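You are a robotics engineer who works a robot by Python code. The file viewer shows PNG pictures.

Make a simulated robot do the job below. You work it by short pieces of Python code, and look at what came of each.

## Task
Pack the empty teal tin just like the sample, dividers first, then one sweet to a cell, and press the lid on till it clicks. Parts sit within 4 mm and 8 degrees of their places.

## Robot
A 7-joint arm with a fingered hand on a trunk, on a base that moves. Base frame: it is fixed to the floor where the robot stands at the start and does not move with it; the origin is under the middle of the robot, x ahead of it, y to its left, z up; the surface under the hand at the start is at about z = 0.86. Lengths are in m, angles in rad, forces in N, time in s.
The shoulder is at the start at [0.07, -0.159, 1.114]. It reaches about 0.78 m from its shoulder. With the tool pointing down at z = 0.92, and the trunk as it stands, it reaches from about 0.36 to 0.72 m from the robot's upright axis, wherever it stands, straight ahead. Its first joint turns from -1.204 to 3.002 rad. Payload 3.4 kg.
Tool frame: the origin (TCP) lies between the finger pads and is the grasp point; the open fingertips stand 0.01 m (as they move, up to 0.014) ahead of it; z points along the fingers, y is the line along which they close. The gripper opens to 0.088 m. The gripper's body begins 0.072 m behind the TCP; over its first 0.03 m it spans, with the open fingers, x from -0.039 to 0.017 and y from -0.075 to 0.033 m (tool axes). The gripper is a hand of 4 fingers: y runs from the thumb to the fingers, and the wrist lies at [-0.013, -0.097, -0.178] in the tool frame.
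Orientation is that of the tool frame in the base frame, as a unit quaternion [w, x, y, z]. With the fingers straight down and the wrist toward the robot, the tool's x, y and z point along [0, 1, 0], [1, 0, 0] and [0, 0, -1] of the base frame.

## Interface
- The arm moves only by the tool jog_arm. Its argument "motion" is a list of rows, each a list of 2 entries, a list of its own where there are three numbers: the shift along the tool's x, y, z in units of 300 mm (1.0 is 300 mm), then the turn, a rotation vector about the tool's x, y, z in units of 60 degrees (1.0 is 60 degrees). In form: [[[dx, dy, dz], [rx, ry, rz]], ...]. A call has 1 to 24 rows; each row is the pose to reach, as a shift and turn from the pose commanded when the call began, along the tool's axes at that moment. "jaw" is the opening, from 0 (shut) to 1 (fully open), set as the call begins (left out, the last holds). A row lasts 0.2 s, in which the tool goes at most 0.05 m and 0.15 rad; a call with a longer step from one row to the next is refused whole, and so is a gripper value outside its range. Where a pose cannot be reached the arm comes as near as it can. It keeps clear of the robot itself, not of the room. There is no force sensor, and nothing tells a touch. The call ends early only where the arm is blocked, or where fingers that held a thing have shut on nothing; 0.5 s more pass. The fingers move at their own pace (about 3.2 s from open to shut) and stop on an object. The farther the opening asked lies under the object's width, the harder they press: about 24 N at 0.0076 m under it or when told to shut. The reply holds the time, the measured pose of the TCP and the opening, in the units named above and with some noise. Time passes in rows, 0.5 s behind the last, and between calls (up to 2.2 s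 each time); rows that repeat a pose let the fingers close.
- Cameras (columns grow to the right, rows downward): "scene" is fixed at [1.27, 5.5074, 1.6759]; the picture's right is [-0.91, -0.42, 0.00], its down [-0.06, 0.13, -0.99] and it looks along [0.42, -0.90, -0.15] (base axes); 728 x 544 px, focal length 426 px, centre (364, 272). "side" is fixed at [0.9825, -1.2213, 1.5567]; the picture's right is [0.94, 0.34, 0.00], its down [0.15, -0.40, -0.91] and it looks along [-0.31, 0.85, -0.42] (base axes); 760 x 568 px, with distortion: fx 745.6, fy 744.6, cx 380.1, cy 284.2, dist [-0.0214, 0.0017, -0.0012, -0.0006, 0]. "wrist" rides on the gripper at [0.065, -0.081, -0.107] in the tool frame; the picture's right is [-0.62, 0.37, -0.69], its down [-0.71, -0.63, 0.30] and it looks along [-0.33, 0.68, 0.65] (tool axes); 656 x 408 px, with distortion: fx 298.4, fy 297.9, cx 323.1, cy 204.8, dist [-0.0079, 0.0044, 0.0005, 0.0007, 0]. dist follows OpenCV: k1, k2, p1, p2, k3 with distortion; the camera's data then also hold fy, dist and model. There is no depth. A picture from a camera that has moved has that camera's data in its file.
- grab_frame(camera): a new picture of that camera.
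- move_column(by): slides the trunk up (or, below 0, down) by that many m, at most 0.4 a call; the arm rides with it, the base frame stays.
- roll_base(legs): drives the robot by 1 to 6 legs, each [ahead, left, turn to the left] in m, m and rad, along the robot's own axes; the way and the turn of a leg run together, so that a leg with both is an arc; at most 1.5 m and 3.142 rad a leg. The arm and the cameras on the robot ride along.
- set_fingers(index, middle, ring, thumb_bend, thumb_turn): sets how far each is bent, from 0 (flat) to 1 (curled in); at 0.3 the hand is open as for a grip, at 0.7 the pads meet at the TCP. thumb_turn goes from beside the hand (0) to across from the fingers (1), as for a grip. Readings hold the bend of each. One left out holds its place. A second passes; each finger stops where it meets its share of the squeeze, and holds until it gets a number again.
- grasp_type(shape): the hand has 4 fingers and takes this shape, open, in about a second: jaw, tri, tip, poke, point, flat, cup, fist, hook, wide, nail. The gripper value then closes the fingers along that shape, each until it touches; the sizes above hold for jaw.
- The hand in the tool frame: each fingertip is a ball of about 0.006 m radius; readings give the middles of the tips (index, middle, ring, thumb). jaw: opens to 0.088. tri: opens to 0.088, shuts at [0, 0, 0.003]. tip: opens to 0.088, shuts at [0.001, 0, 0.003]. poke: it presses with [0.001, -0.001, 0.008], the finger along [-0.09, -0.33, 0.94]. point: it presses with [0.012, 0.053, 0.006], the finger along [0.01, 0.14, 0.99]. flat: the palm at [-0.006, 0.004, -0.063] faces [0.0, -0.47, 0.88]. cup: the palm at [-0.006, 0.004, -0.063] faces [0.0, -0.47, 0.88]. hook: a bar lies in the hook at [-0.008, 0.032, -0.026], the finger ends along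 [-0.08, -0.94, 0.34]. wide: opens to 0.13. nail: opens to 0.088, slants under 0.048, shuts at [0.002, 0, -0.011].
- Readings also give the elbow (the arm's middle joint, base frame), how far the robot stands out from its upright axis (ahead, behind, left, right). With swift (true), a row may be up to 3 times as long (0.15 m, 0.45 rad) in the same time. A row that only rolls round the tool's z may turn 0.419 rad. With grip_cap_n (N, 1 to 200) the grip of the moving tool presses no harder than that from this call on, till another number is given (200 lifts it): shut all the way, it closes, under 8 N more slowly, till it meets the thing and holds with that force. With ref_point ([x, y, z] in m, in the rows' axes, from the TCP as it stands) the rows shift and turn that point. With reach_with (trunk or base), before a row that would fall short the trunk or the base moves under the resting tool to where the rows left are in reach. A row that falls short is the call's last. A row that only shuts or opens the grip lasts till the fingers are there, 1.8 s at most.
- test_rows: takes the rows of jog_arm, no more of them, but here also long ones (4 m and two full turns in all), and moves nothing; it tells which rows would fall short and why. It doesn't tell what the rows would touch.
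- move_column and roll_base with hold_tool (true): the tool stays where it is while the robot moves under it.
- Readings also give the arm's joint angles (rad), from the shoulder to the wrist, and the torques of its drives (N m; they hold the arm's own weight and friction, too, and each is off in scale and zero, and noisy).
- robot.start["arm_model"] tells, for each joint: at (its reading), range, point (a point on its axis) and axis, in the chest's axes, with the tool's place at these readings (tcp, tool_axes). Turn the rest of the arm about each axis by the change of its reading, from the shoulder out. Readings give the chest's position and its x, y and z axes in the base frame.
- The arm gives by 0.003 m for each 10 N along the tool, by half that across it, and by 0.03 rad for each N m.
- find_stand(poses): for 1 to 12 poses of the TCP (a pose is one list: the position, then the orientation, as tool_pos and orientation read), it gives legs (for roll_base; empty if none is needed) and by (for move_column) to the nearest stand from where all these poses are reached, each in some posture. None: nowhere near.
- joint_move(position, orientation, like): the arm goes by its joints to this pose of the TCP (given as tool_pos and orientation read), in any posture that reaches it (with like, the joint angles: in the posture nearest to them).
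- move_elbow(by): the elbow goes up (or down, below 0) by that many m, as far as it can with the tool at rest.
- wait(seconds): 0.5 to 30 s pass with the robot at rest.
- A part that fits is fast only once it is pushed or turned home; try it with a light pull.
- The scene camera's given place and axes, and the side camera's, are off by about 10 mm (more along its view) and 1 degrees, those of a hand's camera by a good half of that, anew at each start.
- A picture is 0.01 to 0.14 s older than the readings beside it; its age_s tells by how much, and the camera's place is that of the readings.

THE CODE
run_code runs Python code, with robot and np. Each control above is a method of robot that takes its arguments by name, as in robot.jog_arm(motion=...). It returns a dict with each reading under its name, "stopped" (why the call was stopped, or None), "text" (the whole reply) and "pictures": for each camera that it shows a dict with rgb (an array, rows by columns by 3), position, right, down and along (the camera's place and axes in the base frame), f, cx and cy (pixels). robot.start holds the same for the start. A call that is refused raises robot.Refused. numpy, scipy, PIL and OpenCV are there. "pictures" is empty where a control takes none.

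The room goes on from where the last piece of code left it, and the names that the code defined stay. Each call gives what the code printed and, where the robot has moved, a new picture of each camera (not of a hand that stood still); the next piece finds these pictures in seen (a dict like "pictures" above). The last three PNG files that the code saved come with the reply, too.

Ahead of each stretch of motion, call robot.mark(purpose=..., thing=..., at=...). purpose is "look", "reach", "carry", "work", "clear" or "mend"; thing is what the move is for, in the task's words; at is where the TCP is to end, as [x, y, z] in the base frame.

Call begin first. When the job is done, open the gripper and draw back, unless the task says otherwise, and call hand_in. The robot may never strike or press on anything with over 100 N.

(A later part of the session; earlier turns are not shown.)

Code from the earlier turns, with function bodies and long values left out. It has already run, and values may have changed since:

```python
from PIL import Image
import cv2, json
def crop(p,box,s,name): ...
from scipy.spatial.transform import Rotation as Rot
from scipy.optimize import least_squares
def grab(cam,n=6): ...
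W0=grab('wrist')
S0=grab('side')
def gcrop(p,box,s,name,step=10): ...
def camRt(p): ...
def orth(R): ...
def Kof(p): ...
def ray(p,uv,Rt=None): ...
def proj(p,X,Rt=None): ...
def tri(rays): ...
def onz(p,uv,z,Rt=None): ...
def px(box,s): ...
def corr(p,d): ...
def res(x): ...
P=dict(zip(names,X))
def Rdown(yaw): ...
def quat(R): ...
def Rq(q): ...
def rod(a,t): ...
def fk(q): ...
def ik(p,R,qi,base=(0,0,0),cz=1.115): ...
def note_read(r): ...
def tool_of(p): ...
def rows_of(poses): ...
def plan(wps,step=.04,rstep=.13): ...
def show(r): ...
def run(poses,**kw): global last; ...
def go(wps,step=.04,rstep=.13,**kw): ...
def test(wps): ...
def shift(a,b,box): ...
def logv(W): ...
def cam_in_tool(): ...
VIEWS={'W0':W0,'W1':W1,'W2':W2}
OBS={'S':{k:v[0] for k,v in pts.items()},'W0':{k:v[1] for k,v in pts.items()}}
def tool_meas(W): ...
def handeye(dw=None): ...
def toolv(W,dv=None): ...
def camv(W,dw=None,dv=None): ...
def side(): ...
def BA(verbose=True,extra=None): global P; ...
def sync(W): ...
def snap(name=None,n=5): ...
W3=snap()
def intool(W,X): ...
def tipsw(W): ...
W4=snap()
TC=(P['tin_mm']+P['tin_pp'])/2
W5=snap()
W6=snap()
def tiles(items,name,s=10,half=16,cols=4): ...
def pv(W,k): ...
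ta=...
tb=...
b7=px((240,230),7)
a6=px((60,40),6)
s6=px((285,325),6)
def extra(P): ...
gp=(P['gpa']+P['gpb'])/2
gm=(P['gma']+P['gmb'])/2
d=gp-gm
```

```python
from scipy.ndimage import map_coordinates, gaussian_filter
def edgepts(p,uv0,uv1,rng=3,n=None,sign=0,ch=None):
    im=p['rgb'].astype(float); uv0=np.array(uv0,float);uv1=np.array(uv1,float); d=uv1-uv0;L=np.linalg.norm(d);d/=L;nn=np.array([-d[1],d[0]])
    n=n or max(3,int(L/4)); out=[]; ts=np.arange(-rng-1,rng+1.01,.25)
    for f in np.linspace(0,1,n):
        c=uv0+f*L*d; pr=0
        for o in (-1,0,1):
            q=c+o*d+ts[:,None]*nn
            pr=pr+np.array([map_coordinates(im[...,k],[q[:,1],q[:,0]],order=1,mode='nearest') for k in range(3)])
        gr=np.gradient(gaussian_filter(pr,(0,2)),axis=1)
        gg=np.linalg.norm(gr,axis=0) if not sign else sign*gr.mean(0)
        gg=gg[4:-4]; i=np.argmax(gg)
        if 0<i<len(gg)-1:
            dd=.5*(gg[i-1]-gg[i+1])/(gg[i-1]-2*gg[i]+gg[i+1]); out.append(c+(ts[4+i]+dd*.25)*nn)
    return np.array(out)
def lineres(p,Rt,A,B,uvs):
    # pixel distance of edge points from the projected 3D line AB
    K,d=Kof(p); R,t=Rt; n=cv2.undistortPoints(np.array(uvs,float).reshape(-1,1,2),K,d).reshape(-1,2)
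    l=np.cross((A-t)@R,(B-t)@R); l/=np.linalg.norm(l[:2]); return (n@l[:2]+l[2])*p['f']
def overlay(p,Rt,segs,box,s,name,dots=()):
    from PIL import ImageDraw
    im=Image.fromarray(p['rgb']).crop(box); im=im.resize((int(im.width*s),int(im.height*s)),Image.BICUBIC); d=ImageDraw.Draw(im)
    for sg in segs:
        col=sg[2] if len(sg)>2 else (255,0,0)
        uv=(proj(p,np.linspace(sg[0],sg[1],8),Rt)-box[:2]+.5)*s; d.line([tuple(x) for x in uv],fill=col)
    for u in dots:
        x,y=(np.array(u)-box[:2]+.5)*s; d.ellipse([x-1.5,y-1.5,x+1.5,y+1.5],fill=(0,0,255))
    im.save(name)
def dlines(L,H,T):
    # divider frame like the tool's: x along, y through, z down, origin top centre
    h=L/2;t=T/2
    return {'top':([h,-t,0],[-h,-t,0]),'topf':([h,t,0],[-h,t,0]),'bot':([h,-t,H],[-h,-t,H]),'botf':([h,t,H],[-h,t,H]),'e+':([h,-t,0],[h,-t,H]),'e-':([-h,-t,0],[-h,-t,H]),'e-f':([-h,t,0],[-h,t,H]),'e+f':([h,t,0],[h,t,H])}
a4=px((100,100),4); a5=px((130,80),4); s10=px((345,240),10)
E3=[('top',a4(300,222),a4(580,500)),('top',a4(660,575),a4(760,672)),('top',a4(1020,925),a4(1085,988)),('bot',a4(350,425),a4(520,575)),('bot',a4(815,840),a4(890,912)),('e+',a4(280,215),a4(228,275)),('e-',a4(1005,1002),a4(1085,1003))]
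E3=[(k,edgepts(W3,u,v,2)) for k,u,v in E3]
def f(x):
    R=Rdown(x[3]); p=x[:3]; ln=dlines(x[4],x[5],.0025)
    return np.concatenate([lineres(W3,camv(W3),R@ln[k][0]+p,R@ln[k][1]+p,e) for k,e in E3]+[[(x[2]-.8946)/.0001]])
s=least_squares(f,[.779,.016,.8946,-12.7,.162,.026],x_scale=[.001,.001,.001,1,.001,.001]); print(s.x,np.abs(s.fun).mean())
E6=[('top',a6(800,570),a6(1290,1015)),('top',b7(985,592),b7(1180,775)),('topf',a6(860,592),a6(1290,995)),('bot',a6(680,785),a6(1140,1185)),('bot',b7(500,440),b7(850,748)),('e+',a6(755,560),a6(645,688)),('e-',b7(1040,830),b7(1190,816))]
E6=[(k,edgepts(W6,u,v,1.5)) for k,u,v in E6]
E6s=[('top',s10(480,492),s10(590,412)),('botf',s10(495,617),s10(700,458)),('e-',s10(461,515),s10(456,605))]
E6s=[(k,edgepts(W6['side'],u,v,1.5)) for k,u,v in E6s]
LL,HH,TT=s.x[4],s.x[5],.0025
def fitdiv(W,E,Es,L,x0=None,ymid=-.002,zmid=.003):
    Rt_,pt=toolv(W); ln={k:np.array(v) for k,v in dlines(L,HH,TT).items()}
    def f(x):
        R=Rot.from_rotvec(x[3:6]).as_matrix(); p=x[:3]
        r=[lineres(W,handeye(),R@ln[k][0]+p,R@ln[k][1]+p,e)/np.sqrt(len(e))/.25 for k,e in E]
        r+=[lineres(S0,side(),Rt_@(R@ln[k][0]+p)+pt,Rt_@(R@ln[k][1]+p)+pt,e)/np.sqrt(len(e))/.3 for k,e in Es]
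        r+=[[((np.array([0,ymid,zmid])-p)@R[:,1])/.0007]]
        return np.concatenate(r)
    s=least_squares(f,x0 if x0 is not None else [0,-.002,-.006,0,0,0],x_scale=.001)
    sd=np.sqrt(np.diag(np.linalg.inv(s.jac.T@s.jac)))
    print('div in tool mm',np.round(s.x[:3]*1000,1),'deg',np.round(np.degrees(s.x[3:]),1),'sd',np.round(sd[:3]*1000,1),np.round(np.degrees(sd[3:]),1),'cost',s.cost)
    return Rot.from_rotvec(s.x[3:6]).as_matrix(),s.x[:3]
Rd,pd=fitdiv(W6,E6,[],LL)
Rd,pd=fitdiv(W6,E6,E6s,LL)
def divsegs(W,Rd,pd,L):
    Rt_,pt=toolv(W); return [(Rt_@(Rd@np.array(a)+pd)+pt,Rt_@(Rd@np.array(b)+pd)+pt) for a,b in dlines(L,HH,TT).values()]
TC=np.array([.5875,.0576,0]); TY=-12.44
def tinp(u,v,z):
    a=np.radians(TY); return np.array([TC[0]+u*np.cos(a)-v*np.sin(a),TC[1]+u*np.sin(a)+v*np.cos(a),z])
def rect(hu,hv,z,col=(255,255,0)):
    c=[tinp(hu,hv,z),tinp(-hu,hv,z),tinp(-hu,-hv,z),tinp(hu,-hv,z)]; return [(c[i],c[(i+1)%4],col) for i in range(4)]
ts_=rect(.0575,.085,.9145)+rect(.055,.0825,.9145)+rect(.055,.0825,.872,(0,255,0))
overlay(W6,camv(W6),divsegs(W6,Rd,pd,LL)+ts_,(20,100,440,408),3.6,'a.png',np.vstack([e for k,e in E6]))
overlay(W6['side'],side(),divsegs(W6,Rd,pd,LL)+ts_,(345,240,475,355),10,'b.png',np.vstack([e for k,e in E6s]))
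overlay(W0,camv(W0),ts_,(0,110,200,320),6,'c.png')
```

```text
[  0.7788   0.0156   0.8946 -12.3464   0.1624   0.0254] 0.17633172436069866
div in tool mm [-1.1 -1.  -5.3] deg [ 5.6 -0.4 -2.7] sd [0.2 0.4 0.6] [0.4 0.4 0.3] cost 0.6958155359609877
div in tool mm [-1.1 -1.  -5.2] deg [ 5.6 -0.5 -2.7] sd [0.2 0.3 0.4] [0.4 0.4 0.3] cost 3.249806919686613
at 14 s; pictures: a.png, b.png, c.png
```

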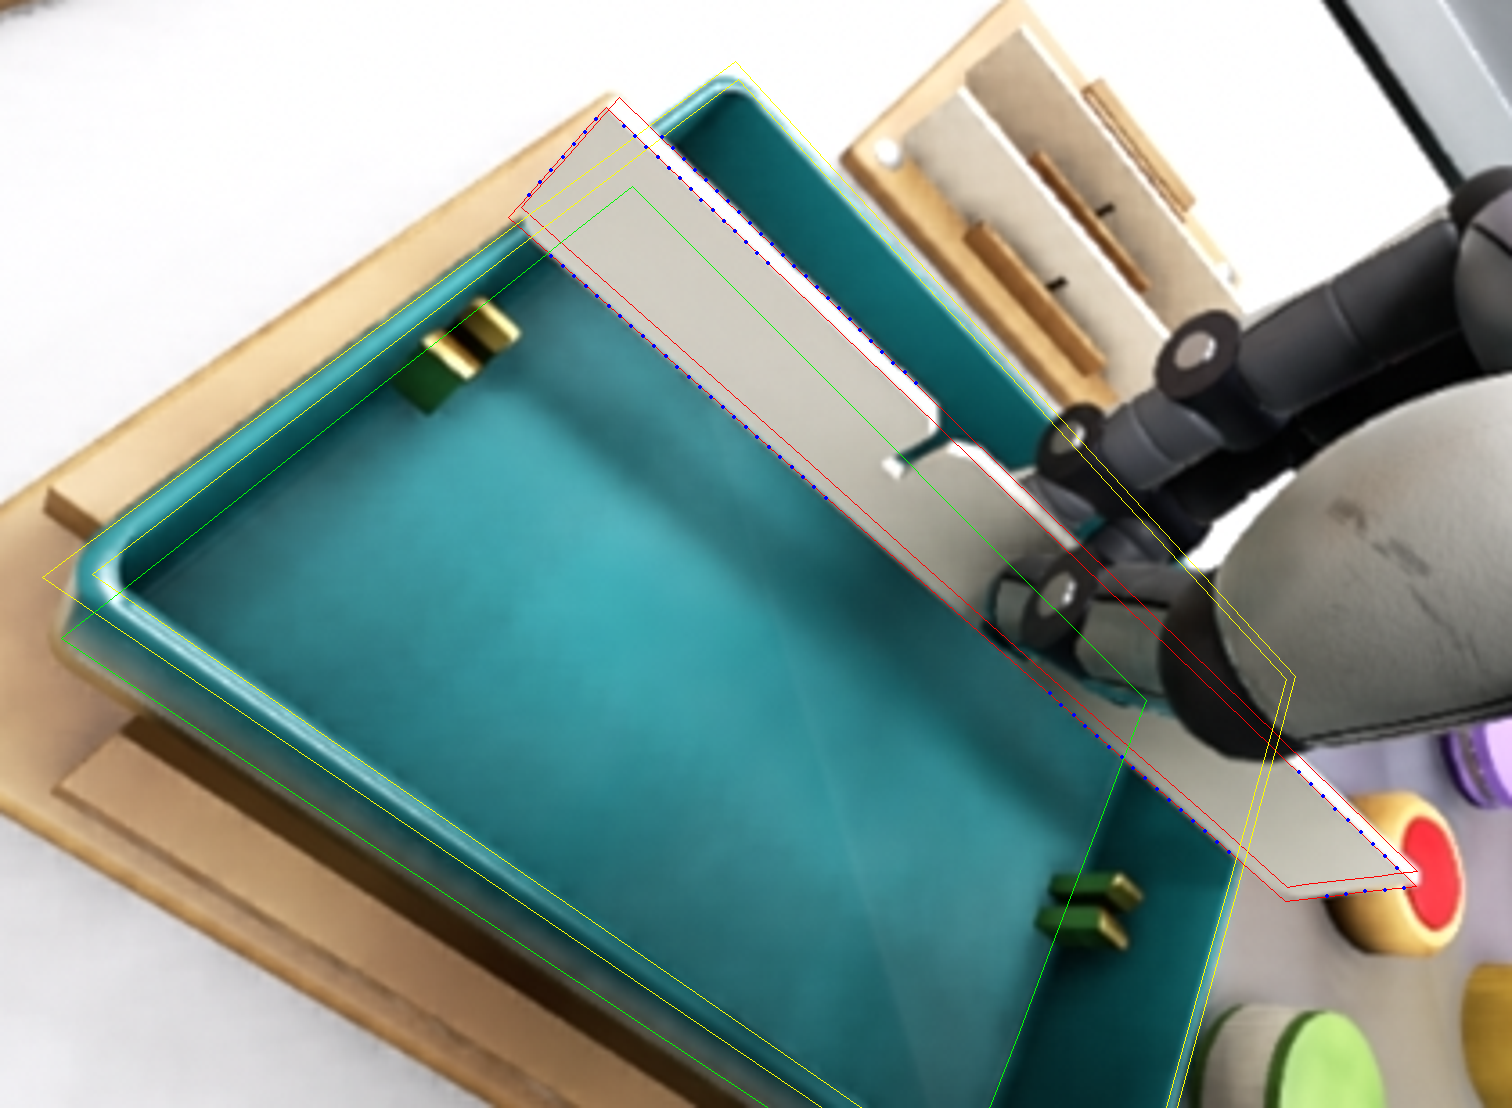

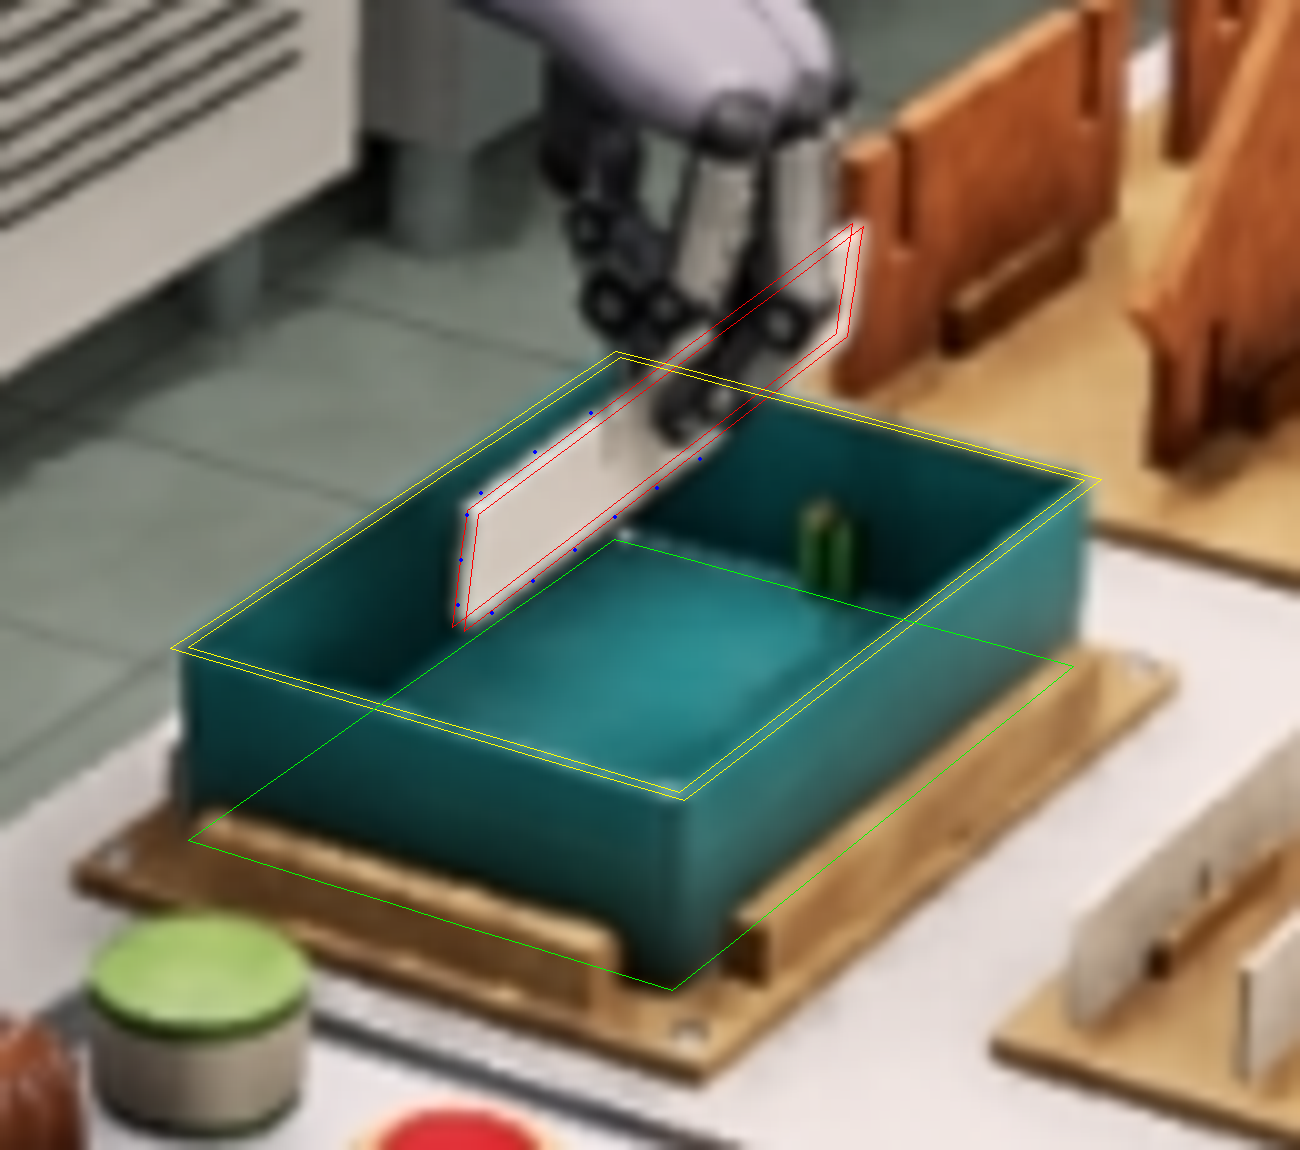

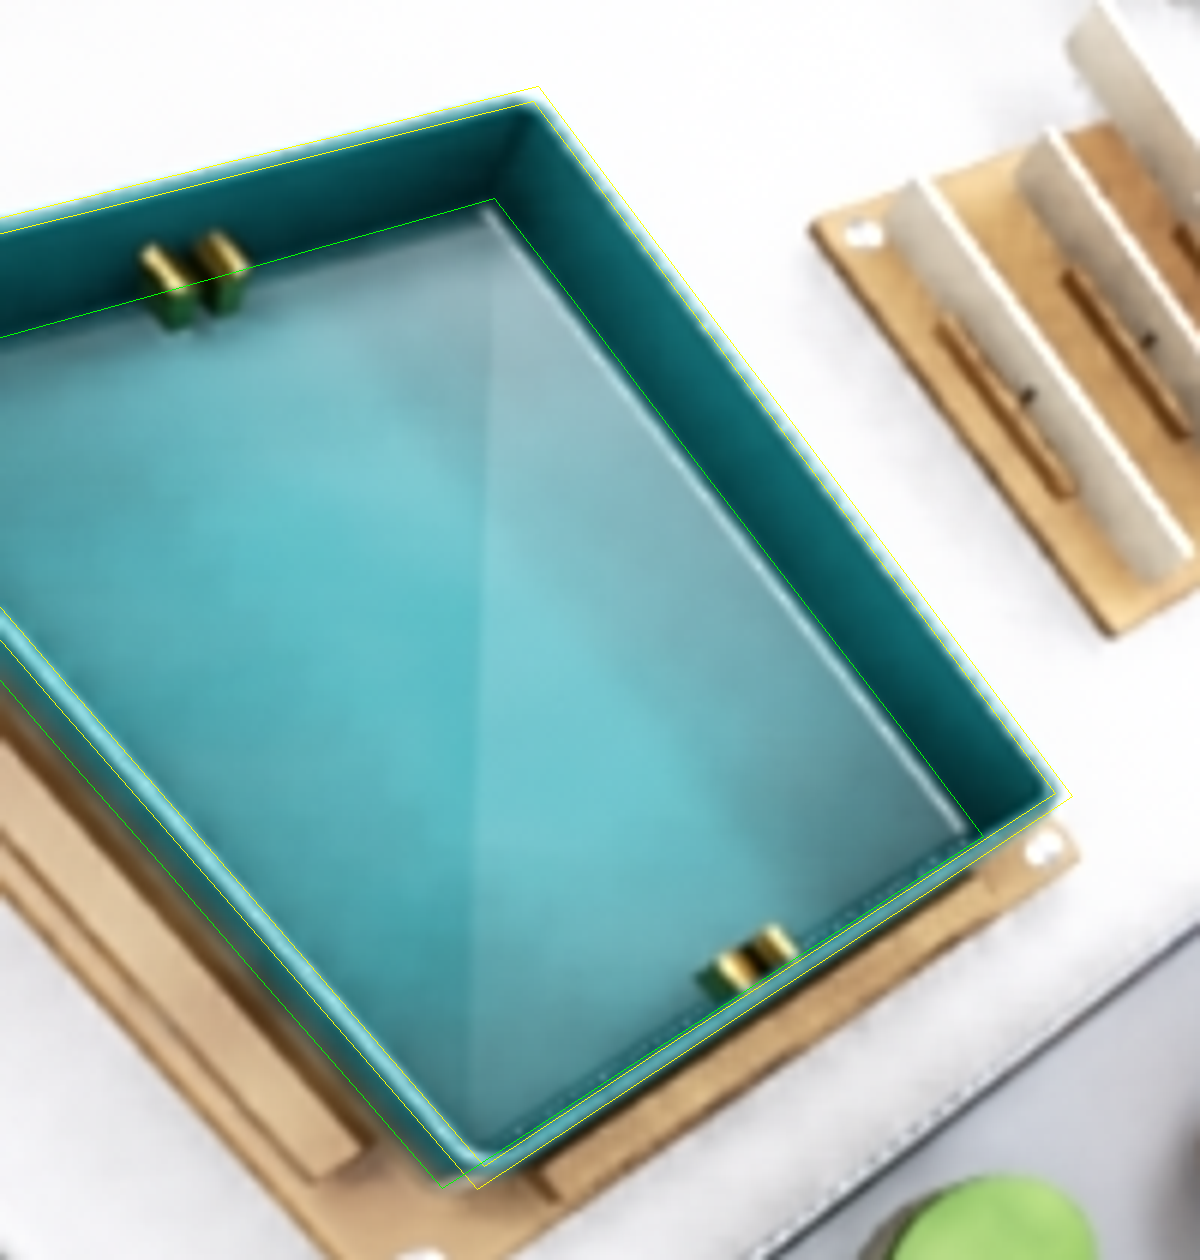

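```python
def tool_for(Rd,pd,Robj,pobj):
    R=Robj@Rd.T; return np.array(pobj)-R@pd,R
def trackdiv(W,Rd,pd,L,spec,rng=3,**kw):
    for it,rg in enumerate((rng,1.5)):
        ln={k:np.array(v) for k,v in dlines(L,HH,TT).items()}; E=[]
        for k,f0,f1,sg in spec:
            A,B=ln[k]; uv=proj(W,np.array([Rd@(A+(B-A)*f)+pd for f in (f0,f1)]),handeye())
            e=edgepts(W,uv[0],uv[1],rg,sign=sg)
            if len(e)>2:
                # drop outliers
                l=cv2.fitLine(e.astype(np.float32),cv2.DIST_L1,0,.01,.01).ravel(); dd=(e-l[2:])@np.array([-l[1],l[0]]); e=e[np.abs(dd)<.5]
                if len(e)>1: E.append((k,e))
        tp=np.array(W['read']['fingertips']); ym=((tp[0,1]+tp[1,1])/2+tp[3,1])/2
        Rd,pd=fitdiv(W,E,[],L,np.r_[pd,Rot.from_matrix(Rd).as_rotvec()],ymid=ym)
    W['E']=E
    Rt_,pt=toolv(W); Rw=Rt_@Rd; pw=Rt_@pd+pt
    print('ends in tin mm: top',[np.round(totin(Rw@[s*L/2,0,0]+pw)*1000,1) for s in (1,-1)],'bottom',[np.round(totin(Rw@[s*L/2,0,HH]+pw)*1000,1) for s in (1,-1)])
    return Rd,pd
def totin(X):
    a=np.radians(TY); d=np.array(X)-TC; return np.array([d[0]*np.cos(a)+d[1]*np.sin(a),-d[0]*np.sin(a)+d[1]*np.cos(a),d[2]])
SPECL=[('top',.02,.29,-1),('top',.8,.97,-1),('bot',.05,.43,0),('bot',.6,.93,0),('e+',.15,.75,0),('e-',.15,.75,0)]
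Rd,pd=trackdiv(W6,Rd,pd,LL,SPECL)
sync(W6)
p,R=tool_for(Rd,pd,Rdown(TY),tinp(0,0,.918+HH))
r=go([(p,R,.008)],rstep=.05)
W7=snap(); Rd,pd=trackdiv(W7,Rd,pd,LL,SPECL)
GK=['gpa','gpb','gpa_w','gpb_w','gpa_f','gma','gmb','gma_f','gb_scr','rack_scr','stand']
ts_=rect(.0572,.0848,.9135)+rect(.0542,.0818,.9135)
overlay(W7,camv(W7),divsegs(W7,Rd,pd,LL)+ts_,(20,100,440,408),3.6,'a.png',np.vstack([e for k,e in W7['E']]))
ta=tiles([(W7,pv(W7,k),k) for k in GK],'b.png')
```

```text
div in tool mm [-1.  -0.9 -5. ] deg [ 5.7 -0.5 -2.7] sd [0.3 0.5 0.6] [0.4 0.5 0.4] cost 0.48036073812421176
div in tool mm [-1.1 -0.9 -5.1] deg [ 5.7 -0.5 -2.7] sd [0.2 0.5 0.6] [0.4 0.5 0.4] cost 0.43299695288825946
ends in tin mm: top [array([ -0.7,  84.5, 957.1]), array([  6. , -77.7, 957.4])] bottom [array([ -3.3,  84.4, 931.8]), array([  3.4, -77.9, 932.2])]
t 15.5 stopped None pos [0.5901, 0.0566, 0.9366] err mm [ 1.  -1.7 -1.9] rot err deg [-0.04 -0.13  0.4 ] w 0.0001
  q [2.529, 0.106, 0.593, 2.169, -1.885, -0.815, 2.262] tau [8.87, 0.78, 1.97, -3.82, -0.31, -0.31, 0.03] chest [0.1224, 0.0884, 1.1138]
  tips [[0.0075, 0.0035, 0.0037], [-0.0065, 0.0045, 0.0036], [-0.0216, -0.0043, -0.0553], [-0.0003, -0.0079, 0.0019]] bend [0.69, 0.71, 1.0, 0.7, 1.0]
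tool [0.5899 0.0575 0.9375] err mm [ 0.8 -0.8 -1. ] rot [ 0.01 -0.11  0.38]
div in tool mm [-0.4 -0.8 -4.3] deg [ 5.6 -2.1 -2.5] sd [0.3 0.5 0.6] [0.4 0.5 0.4] cost 4.737276986475605
div in tool mm [-0.5 -0.8 -4.4] deg [ 5.6 -2.1 -2.5] sd [0.3 0.4 0.6] [0.4 0.5 0.4] cost 2.9658316454134726
ends in tin mm: top [array([  0.9,  81.1, 939.5]), array([  1.3, -81.2, 944. ])] bottom [array([  1. ,  80.4, 914.1]), array([  1.4, -81.9, 918.6])]
at 16 s; pictures: scene, wrist, side, a.png, b.png
```

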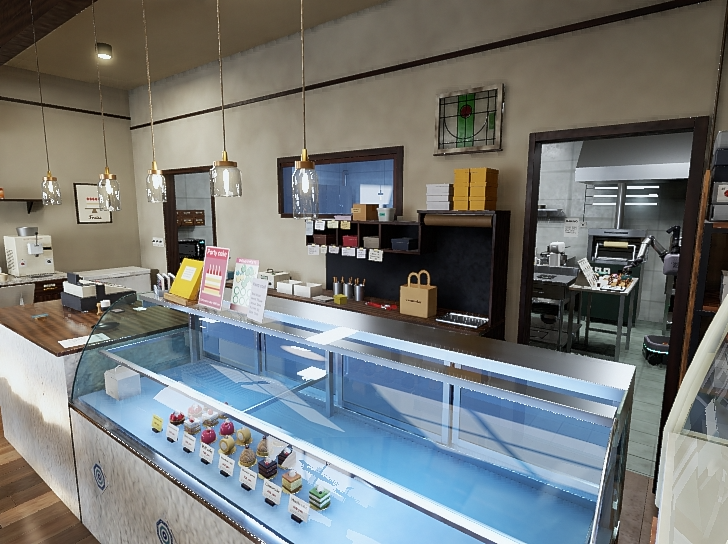

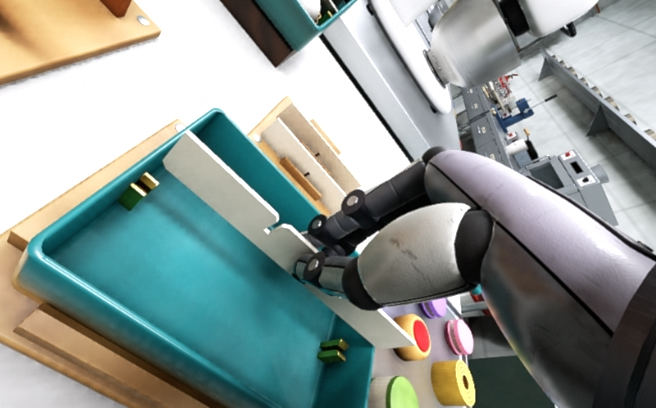

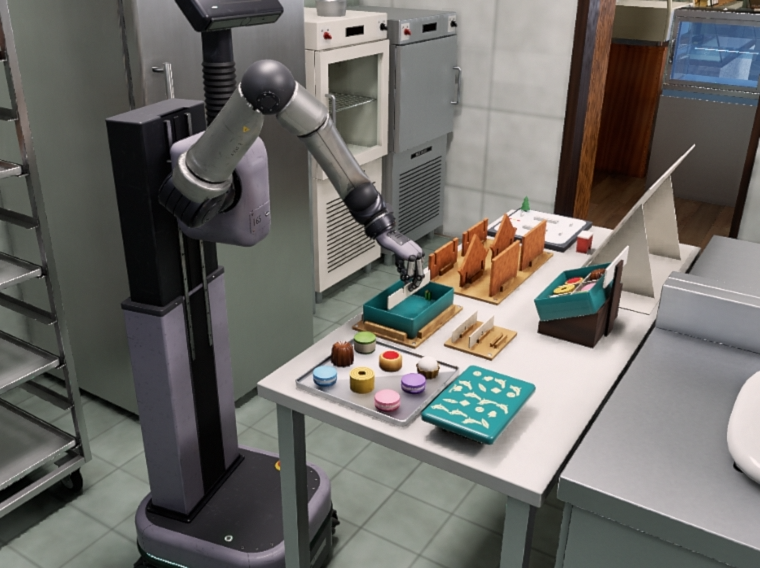

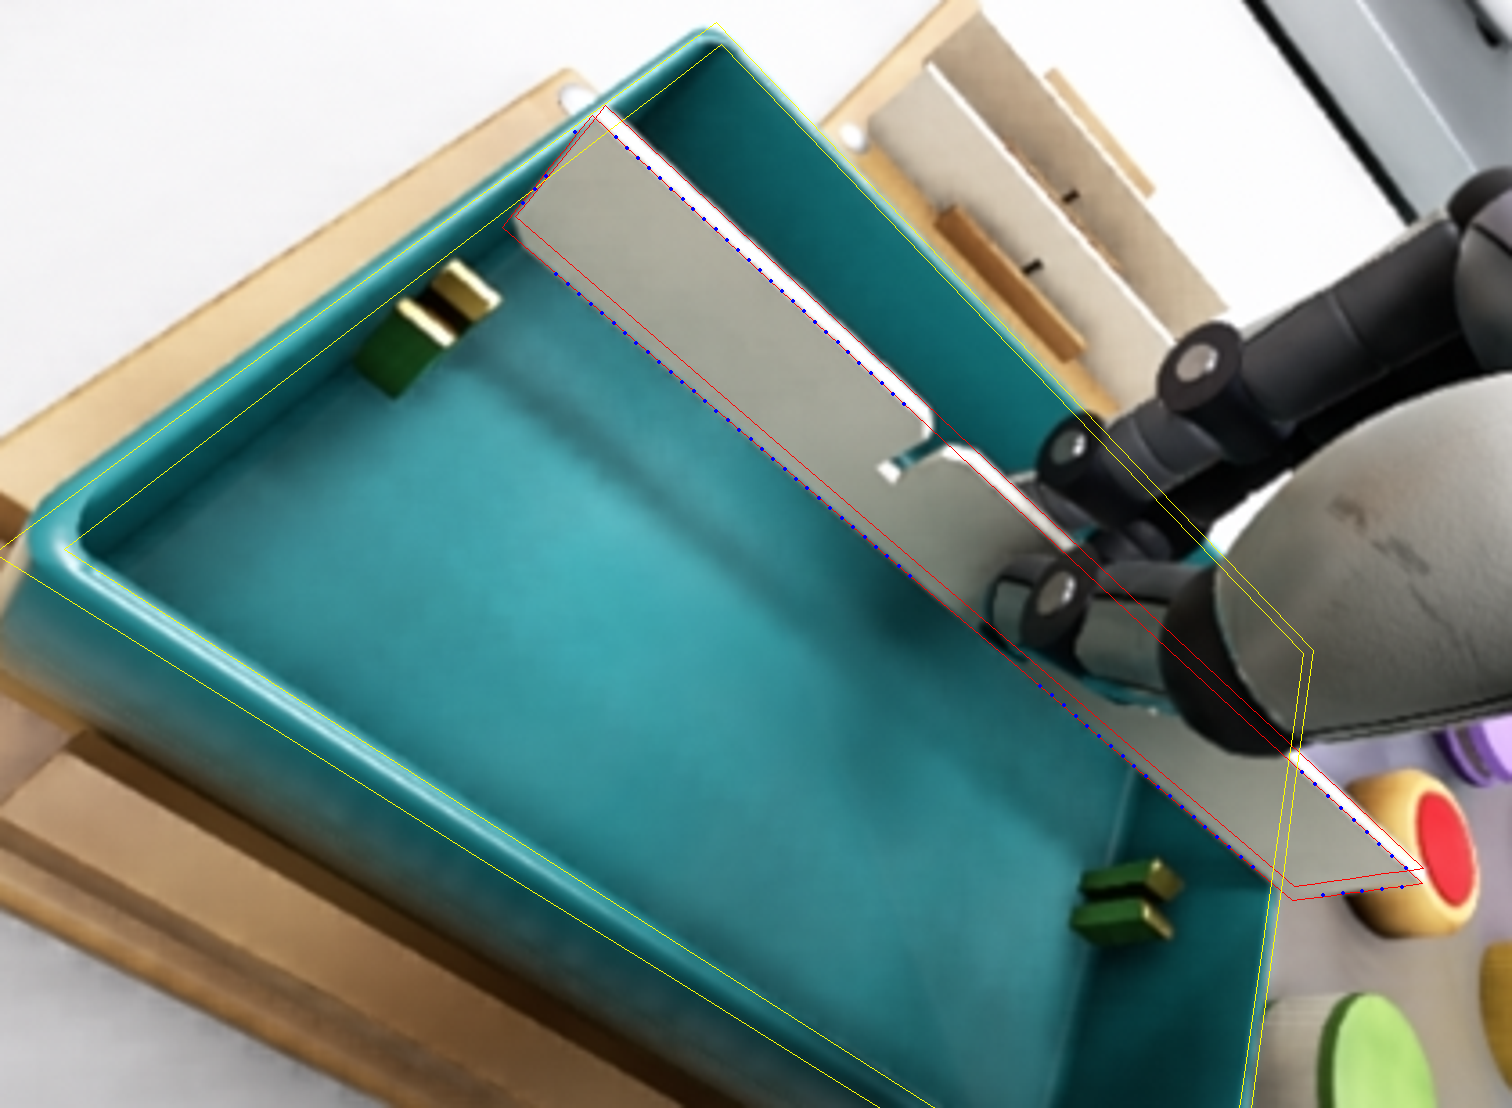

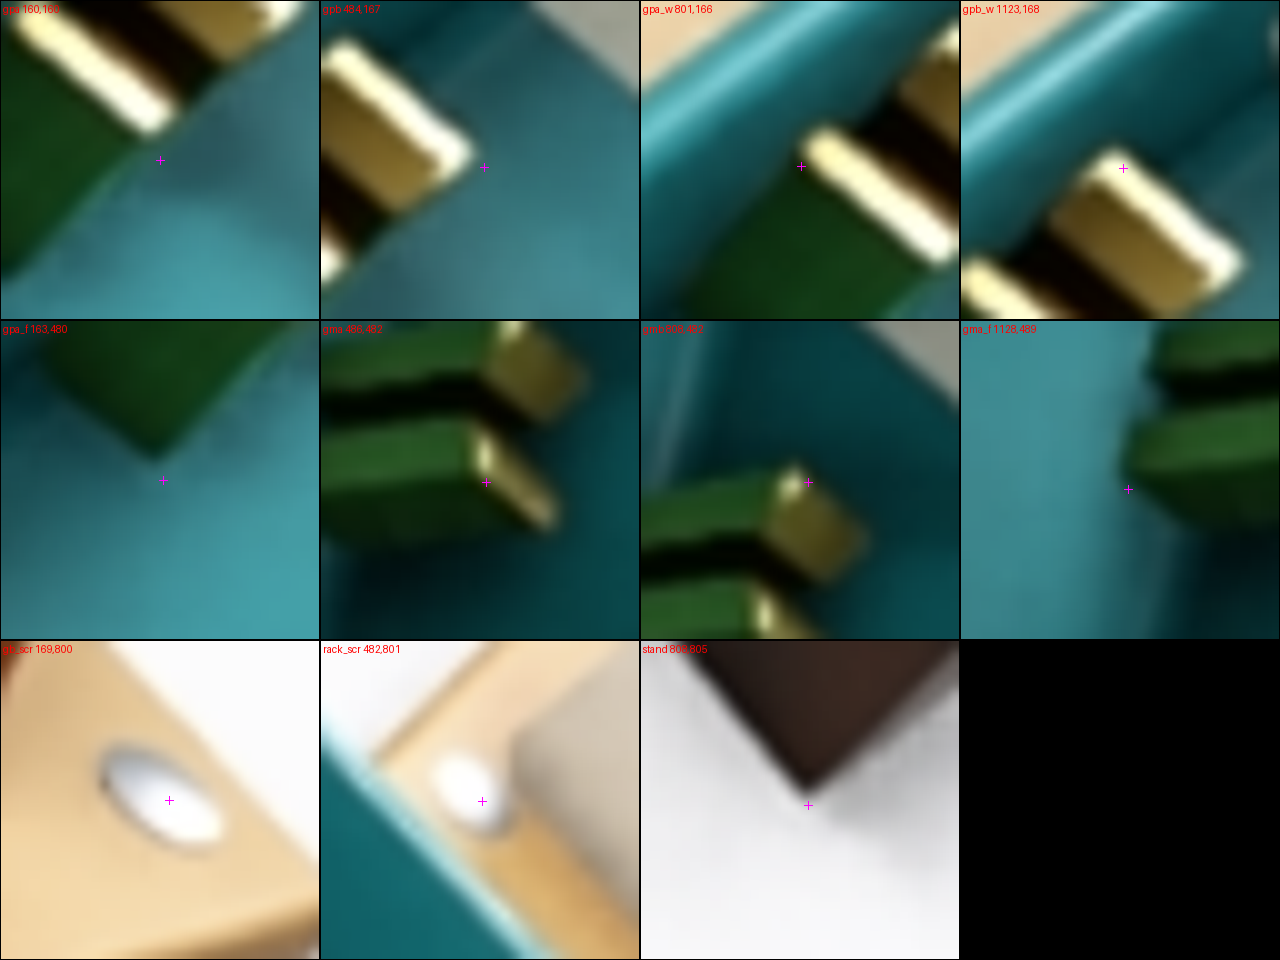

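```python
def locate(W,obs):
    X=np.array([P[k] for k in obs]);U=np.array(list(obs.values()))
    f=lambda dv:np.r_[(proj(W,X,camv(W,None,dv))-U).ravel()/.4,dv[:3]/.002,dv[3:]/.0007]
    s=least_squares(f,np.zeros(6),x_scale=.001,loss='soft_l1',f_scale=2); W['dv']=s.x; W['obs']=obs
    print('dv',np.round(s.x*1000,1),'res px',np.round(np.abs(s.fun[:-6]*.4).max(),2),'tool',toolv(W)[1])
locate(W7,{'gpa':ta(148,138),'gpb':ta(478,152),'gpa_w':ta(800,149),'gpb_w':ta(1117,146),'gpa_f':ta(156,465),'gma':ta(474,468),'gmb':ta(796,465),'gma_f':ta(1119,470),'gb_scr':ta(163,799),'rack_scr':ta(472,794),'stand':ta(806,798)})
SPECL=[('top',.02,.29,-1),('topf',.04,.29,0),('top',.8,.97,-1),('bot',.05,.43,0),('bot',.6,.93,0),('e+',.4,.8,0),('e-',.15,.75,0)]
Rd,pd=trackdiv(W7,Rd,pd,LL,SPECL)
overlay(W7['side'],side(),divsegs(W7,Rd,pd,LL),(345,240,475,355),10,'b.png')
gcrop(W7,(320,290,430,400),10,'a.png')
```

```text
dv [ 0.2 -0.2  0.5 -1.  -0.7  0.6] res px 0.55 tool [0.5889 0.0568 0.938 ]
div in tool mm [-0.6 -1.3 -5. ] deg [ 5.4 -1.6 -2.9] sd [2.3 0.7 0.8] [0.5 0.8 0.6] cost 0.4550492401061941
div in tool mm [-0.9 -1.2 -4.9] deg [ 5.4 -1.5 -3. ] sd [0.3 0.4 0.6] [0.4 0.5 0.4] cost 0.507334313928226
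ends in tin mm: top [array([ -1.1,  79.8, 941.3]), array([  0.7, -82.5, 944.2])] bottom [array([ -0.9,  79.4, 915.9]), array([  0.9, -83. , 918.8])]
at 16 s; pictures: b.png, a.png
```

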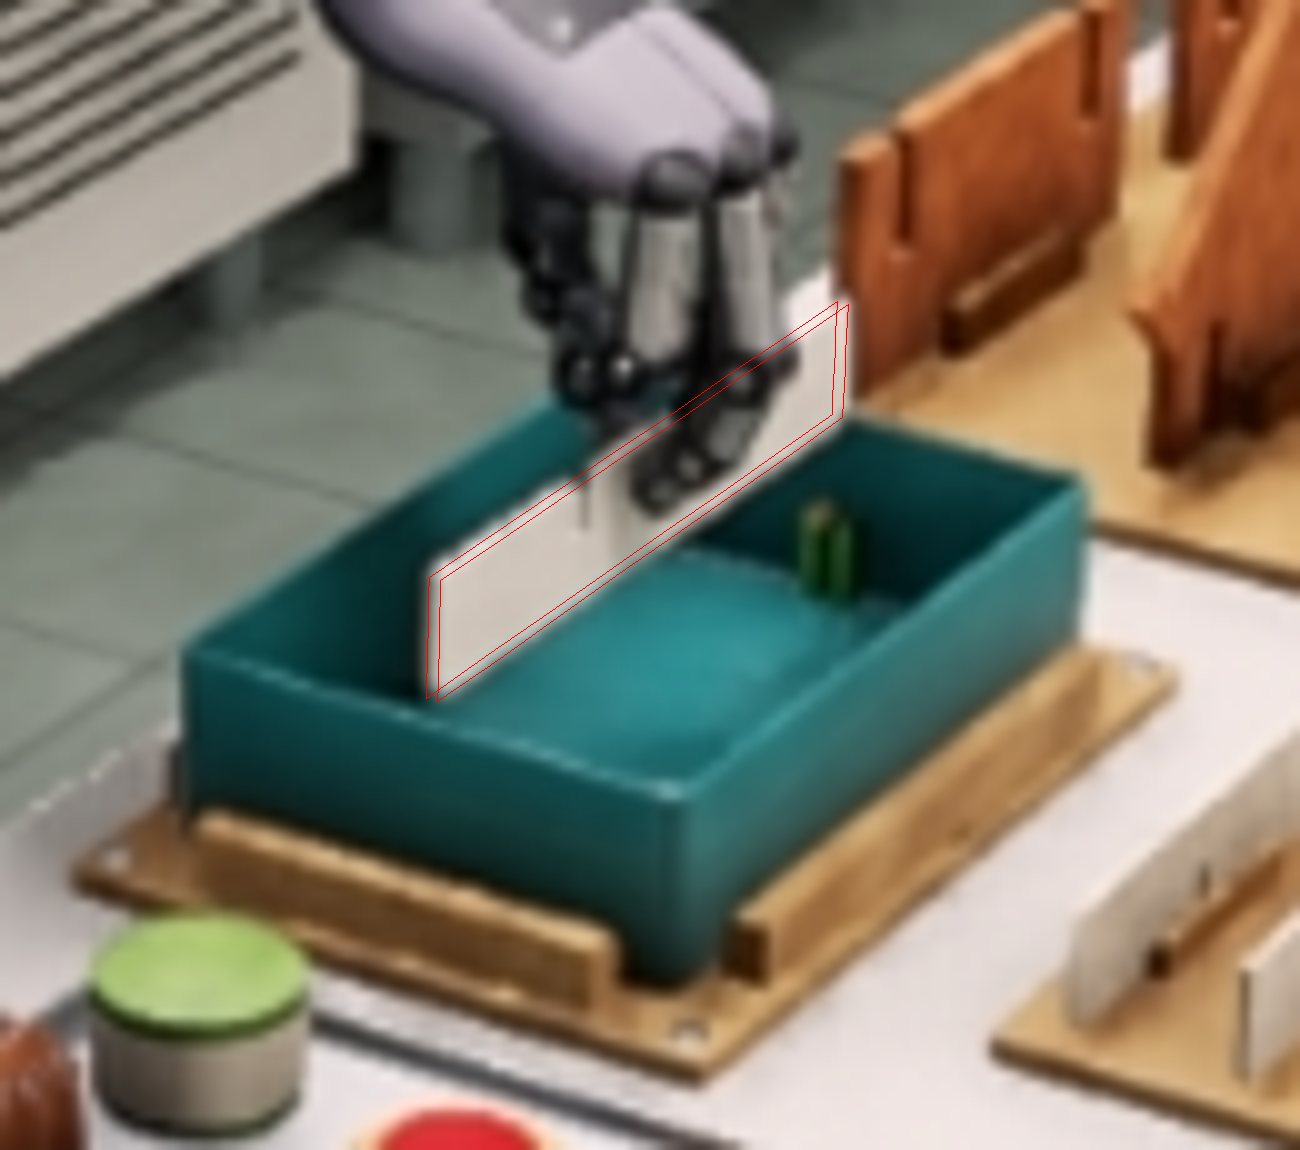

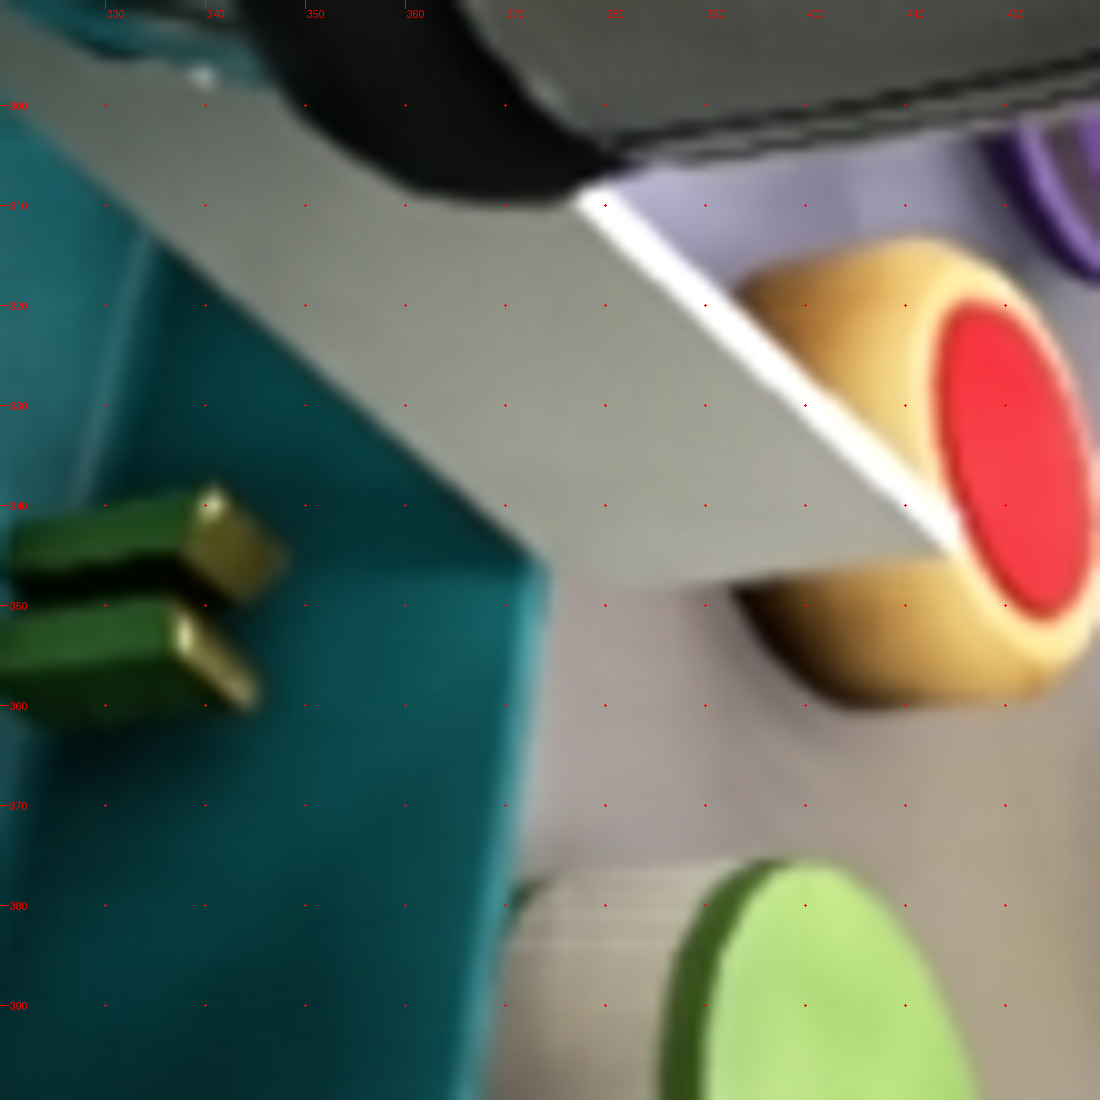

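```python
sync(W7)
p1,R=tool_for(Rd,pd,Rdown(TY),tinp(0,0,.916+HH)); p2,_=tool_for(Rd,pd,Rdown(TY),tinp(0,0,.897+HH))
r=go([(p1,R,.003),(p2,R,.005)],rstep=.05)
W8=snap(); Rd,pd=trackdiv(W8,Rd,pd,LL,SPECL)
overlay(W8,camv(W8),divsegs(W8,Rd,pd,LL)+ts_,(20,80,440,408),3.6,'a.png',np.vstack([e for k,e in W8['E']]))
ta=tiles([(W8,pv(W8,k),k) for k in GK],'b.png')
```

```text
t 16.9 stopped None pos [0.5893, 0.0594, 0.9171] err mm [-0.   1.2 -0.6] rot err deg [-0.11 -0.28 -0.41] w 0.0001
  q [2.47, 0.087, 0.581, 2.164, -1.955, -0.826, 2.356] tau [9.45, 0.64, 2.05, -3.88, -0.3, -0.36, 0.07] chest [0.1226, 0.0885, 1.1138]
  tips [[0.0075, 0.0035, 0.0037], [-0.0065, 0.0045, 0.0036], [-0.0216, -0.0043, -0.0553], [-0.0003, -0.0079, 0.0019]] bend [0.69, 0.71, 1.0, 0.7, 1.0]
tool [0.589  0.0596 0.9172] err mm [-0.3  1.4 -0.5] rot [-0.13 -0.18 -0.31]
div in tool mm [-0.9 -1.  -4.7] deg [ 5.4 -1.6 -2.9] sd [0.3 0.4 0.6] [0.4 0.5 0.4] cost 0.5707970111192527
div in tool mm [-0.9 -1.  -4.7] deg [ 5.4 -1.6 -2.9] sd [0.3 0.4 0.6] [0.4 0.5 0.4] cost 0.572819201584373
ends in tin mm: top [array([  0.1,  82.5, 921.5]), array([ -1. , -79.9, 922. ])] bottom [array([  0.2,  82.4, 896.1]), array([ -0.9, -79.9, 896.6])]
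at 17 s; pictures: scene, wrist, side, a.png, b.png
```

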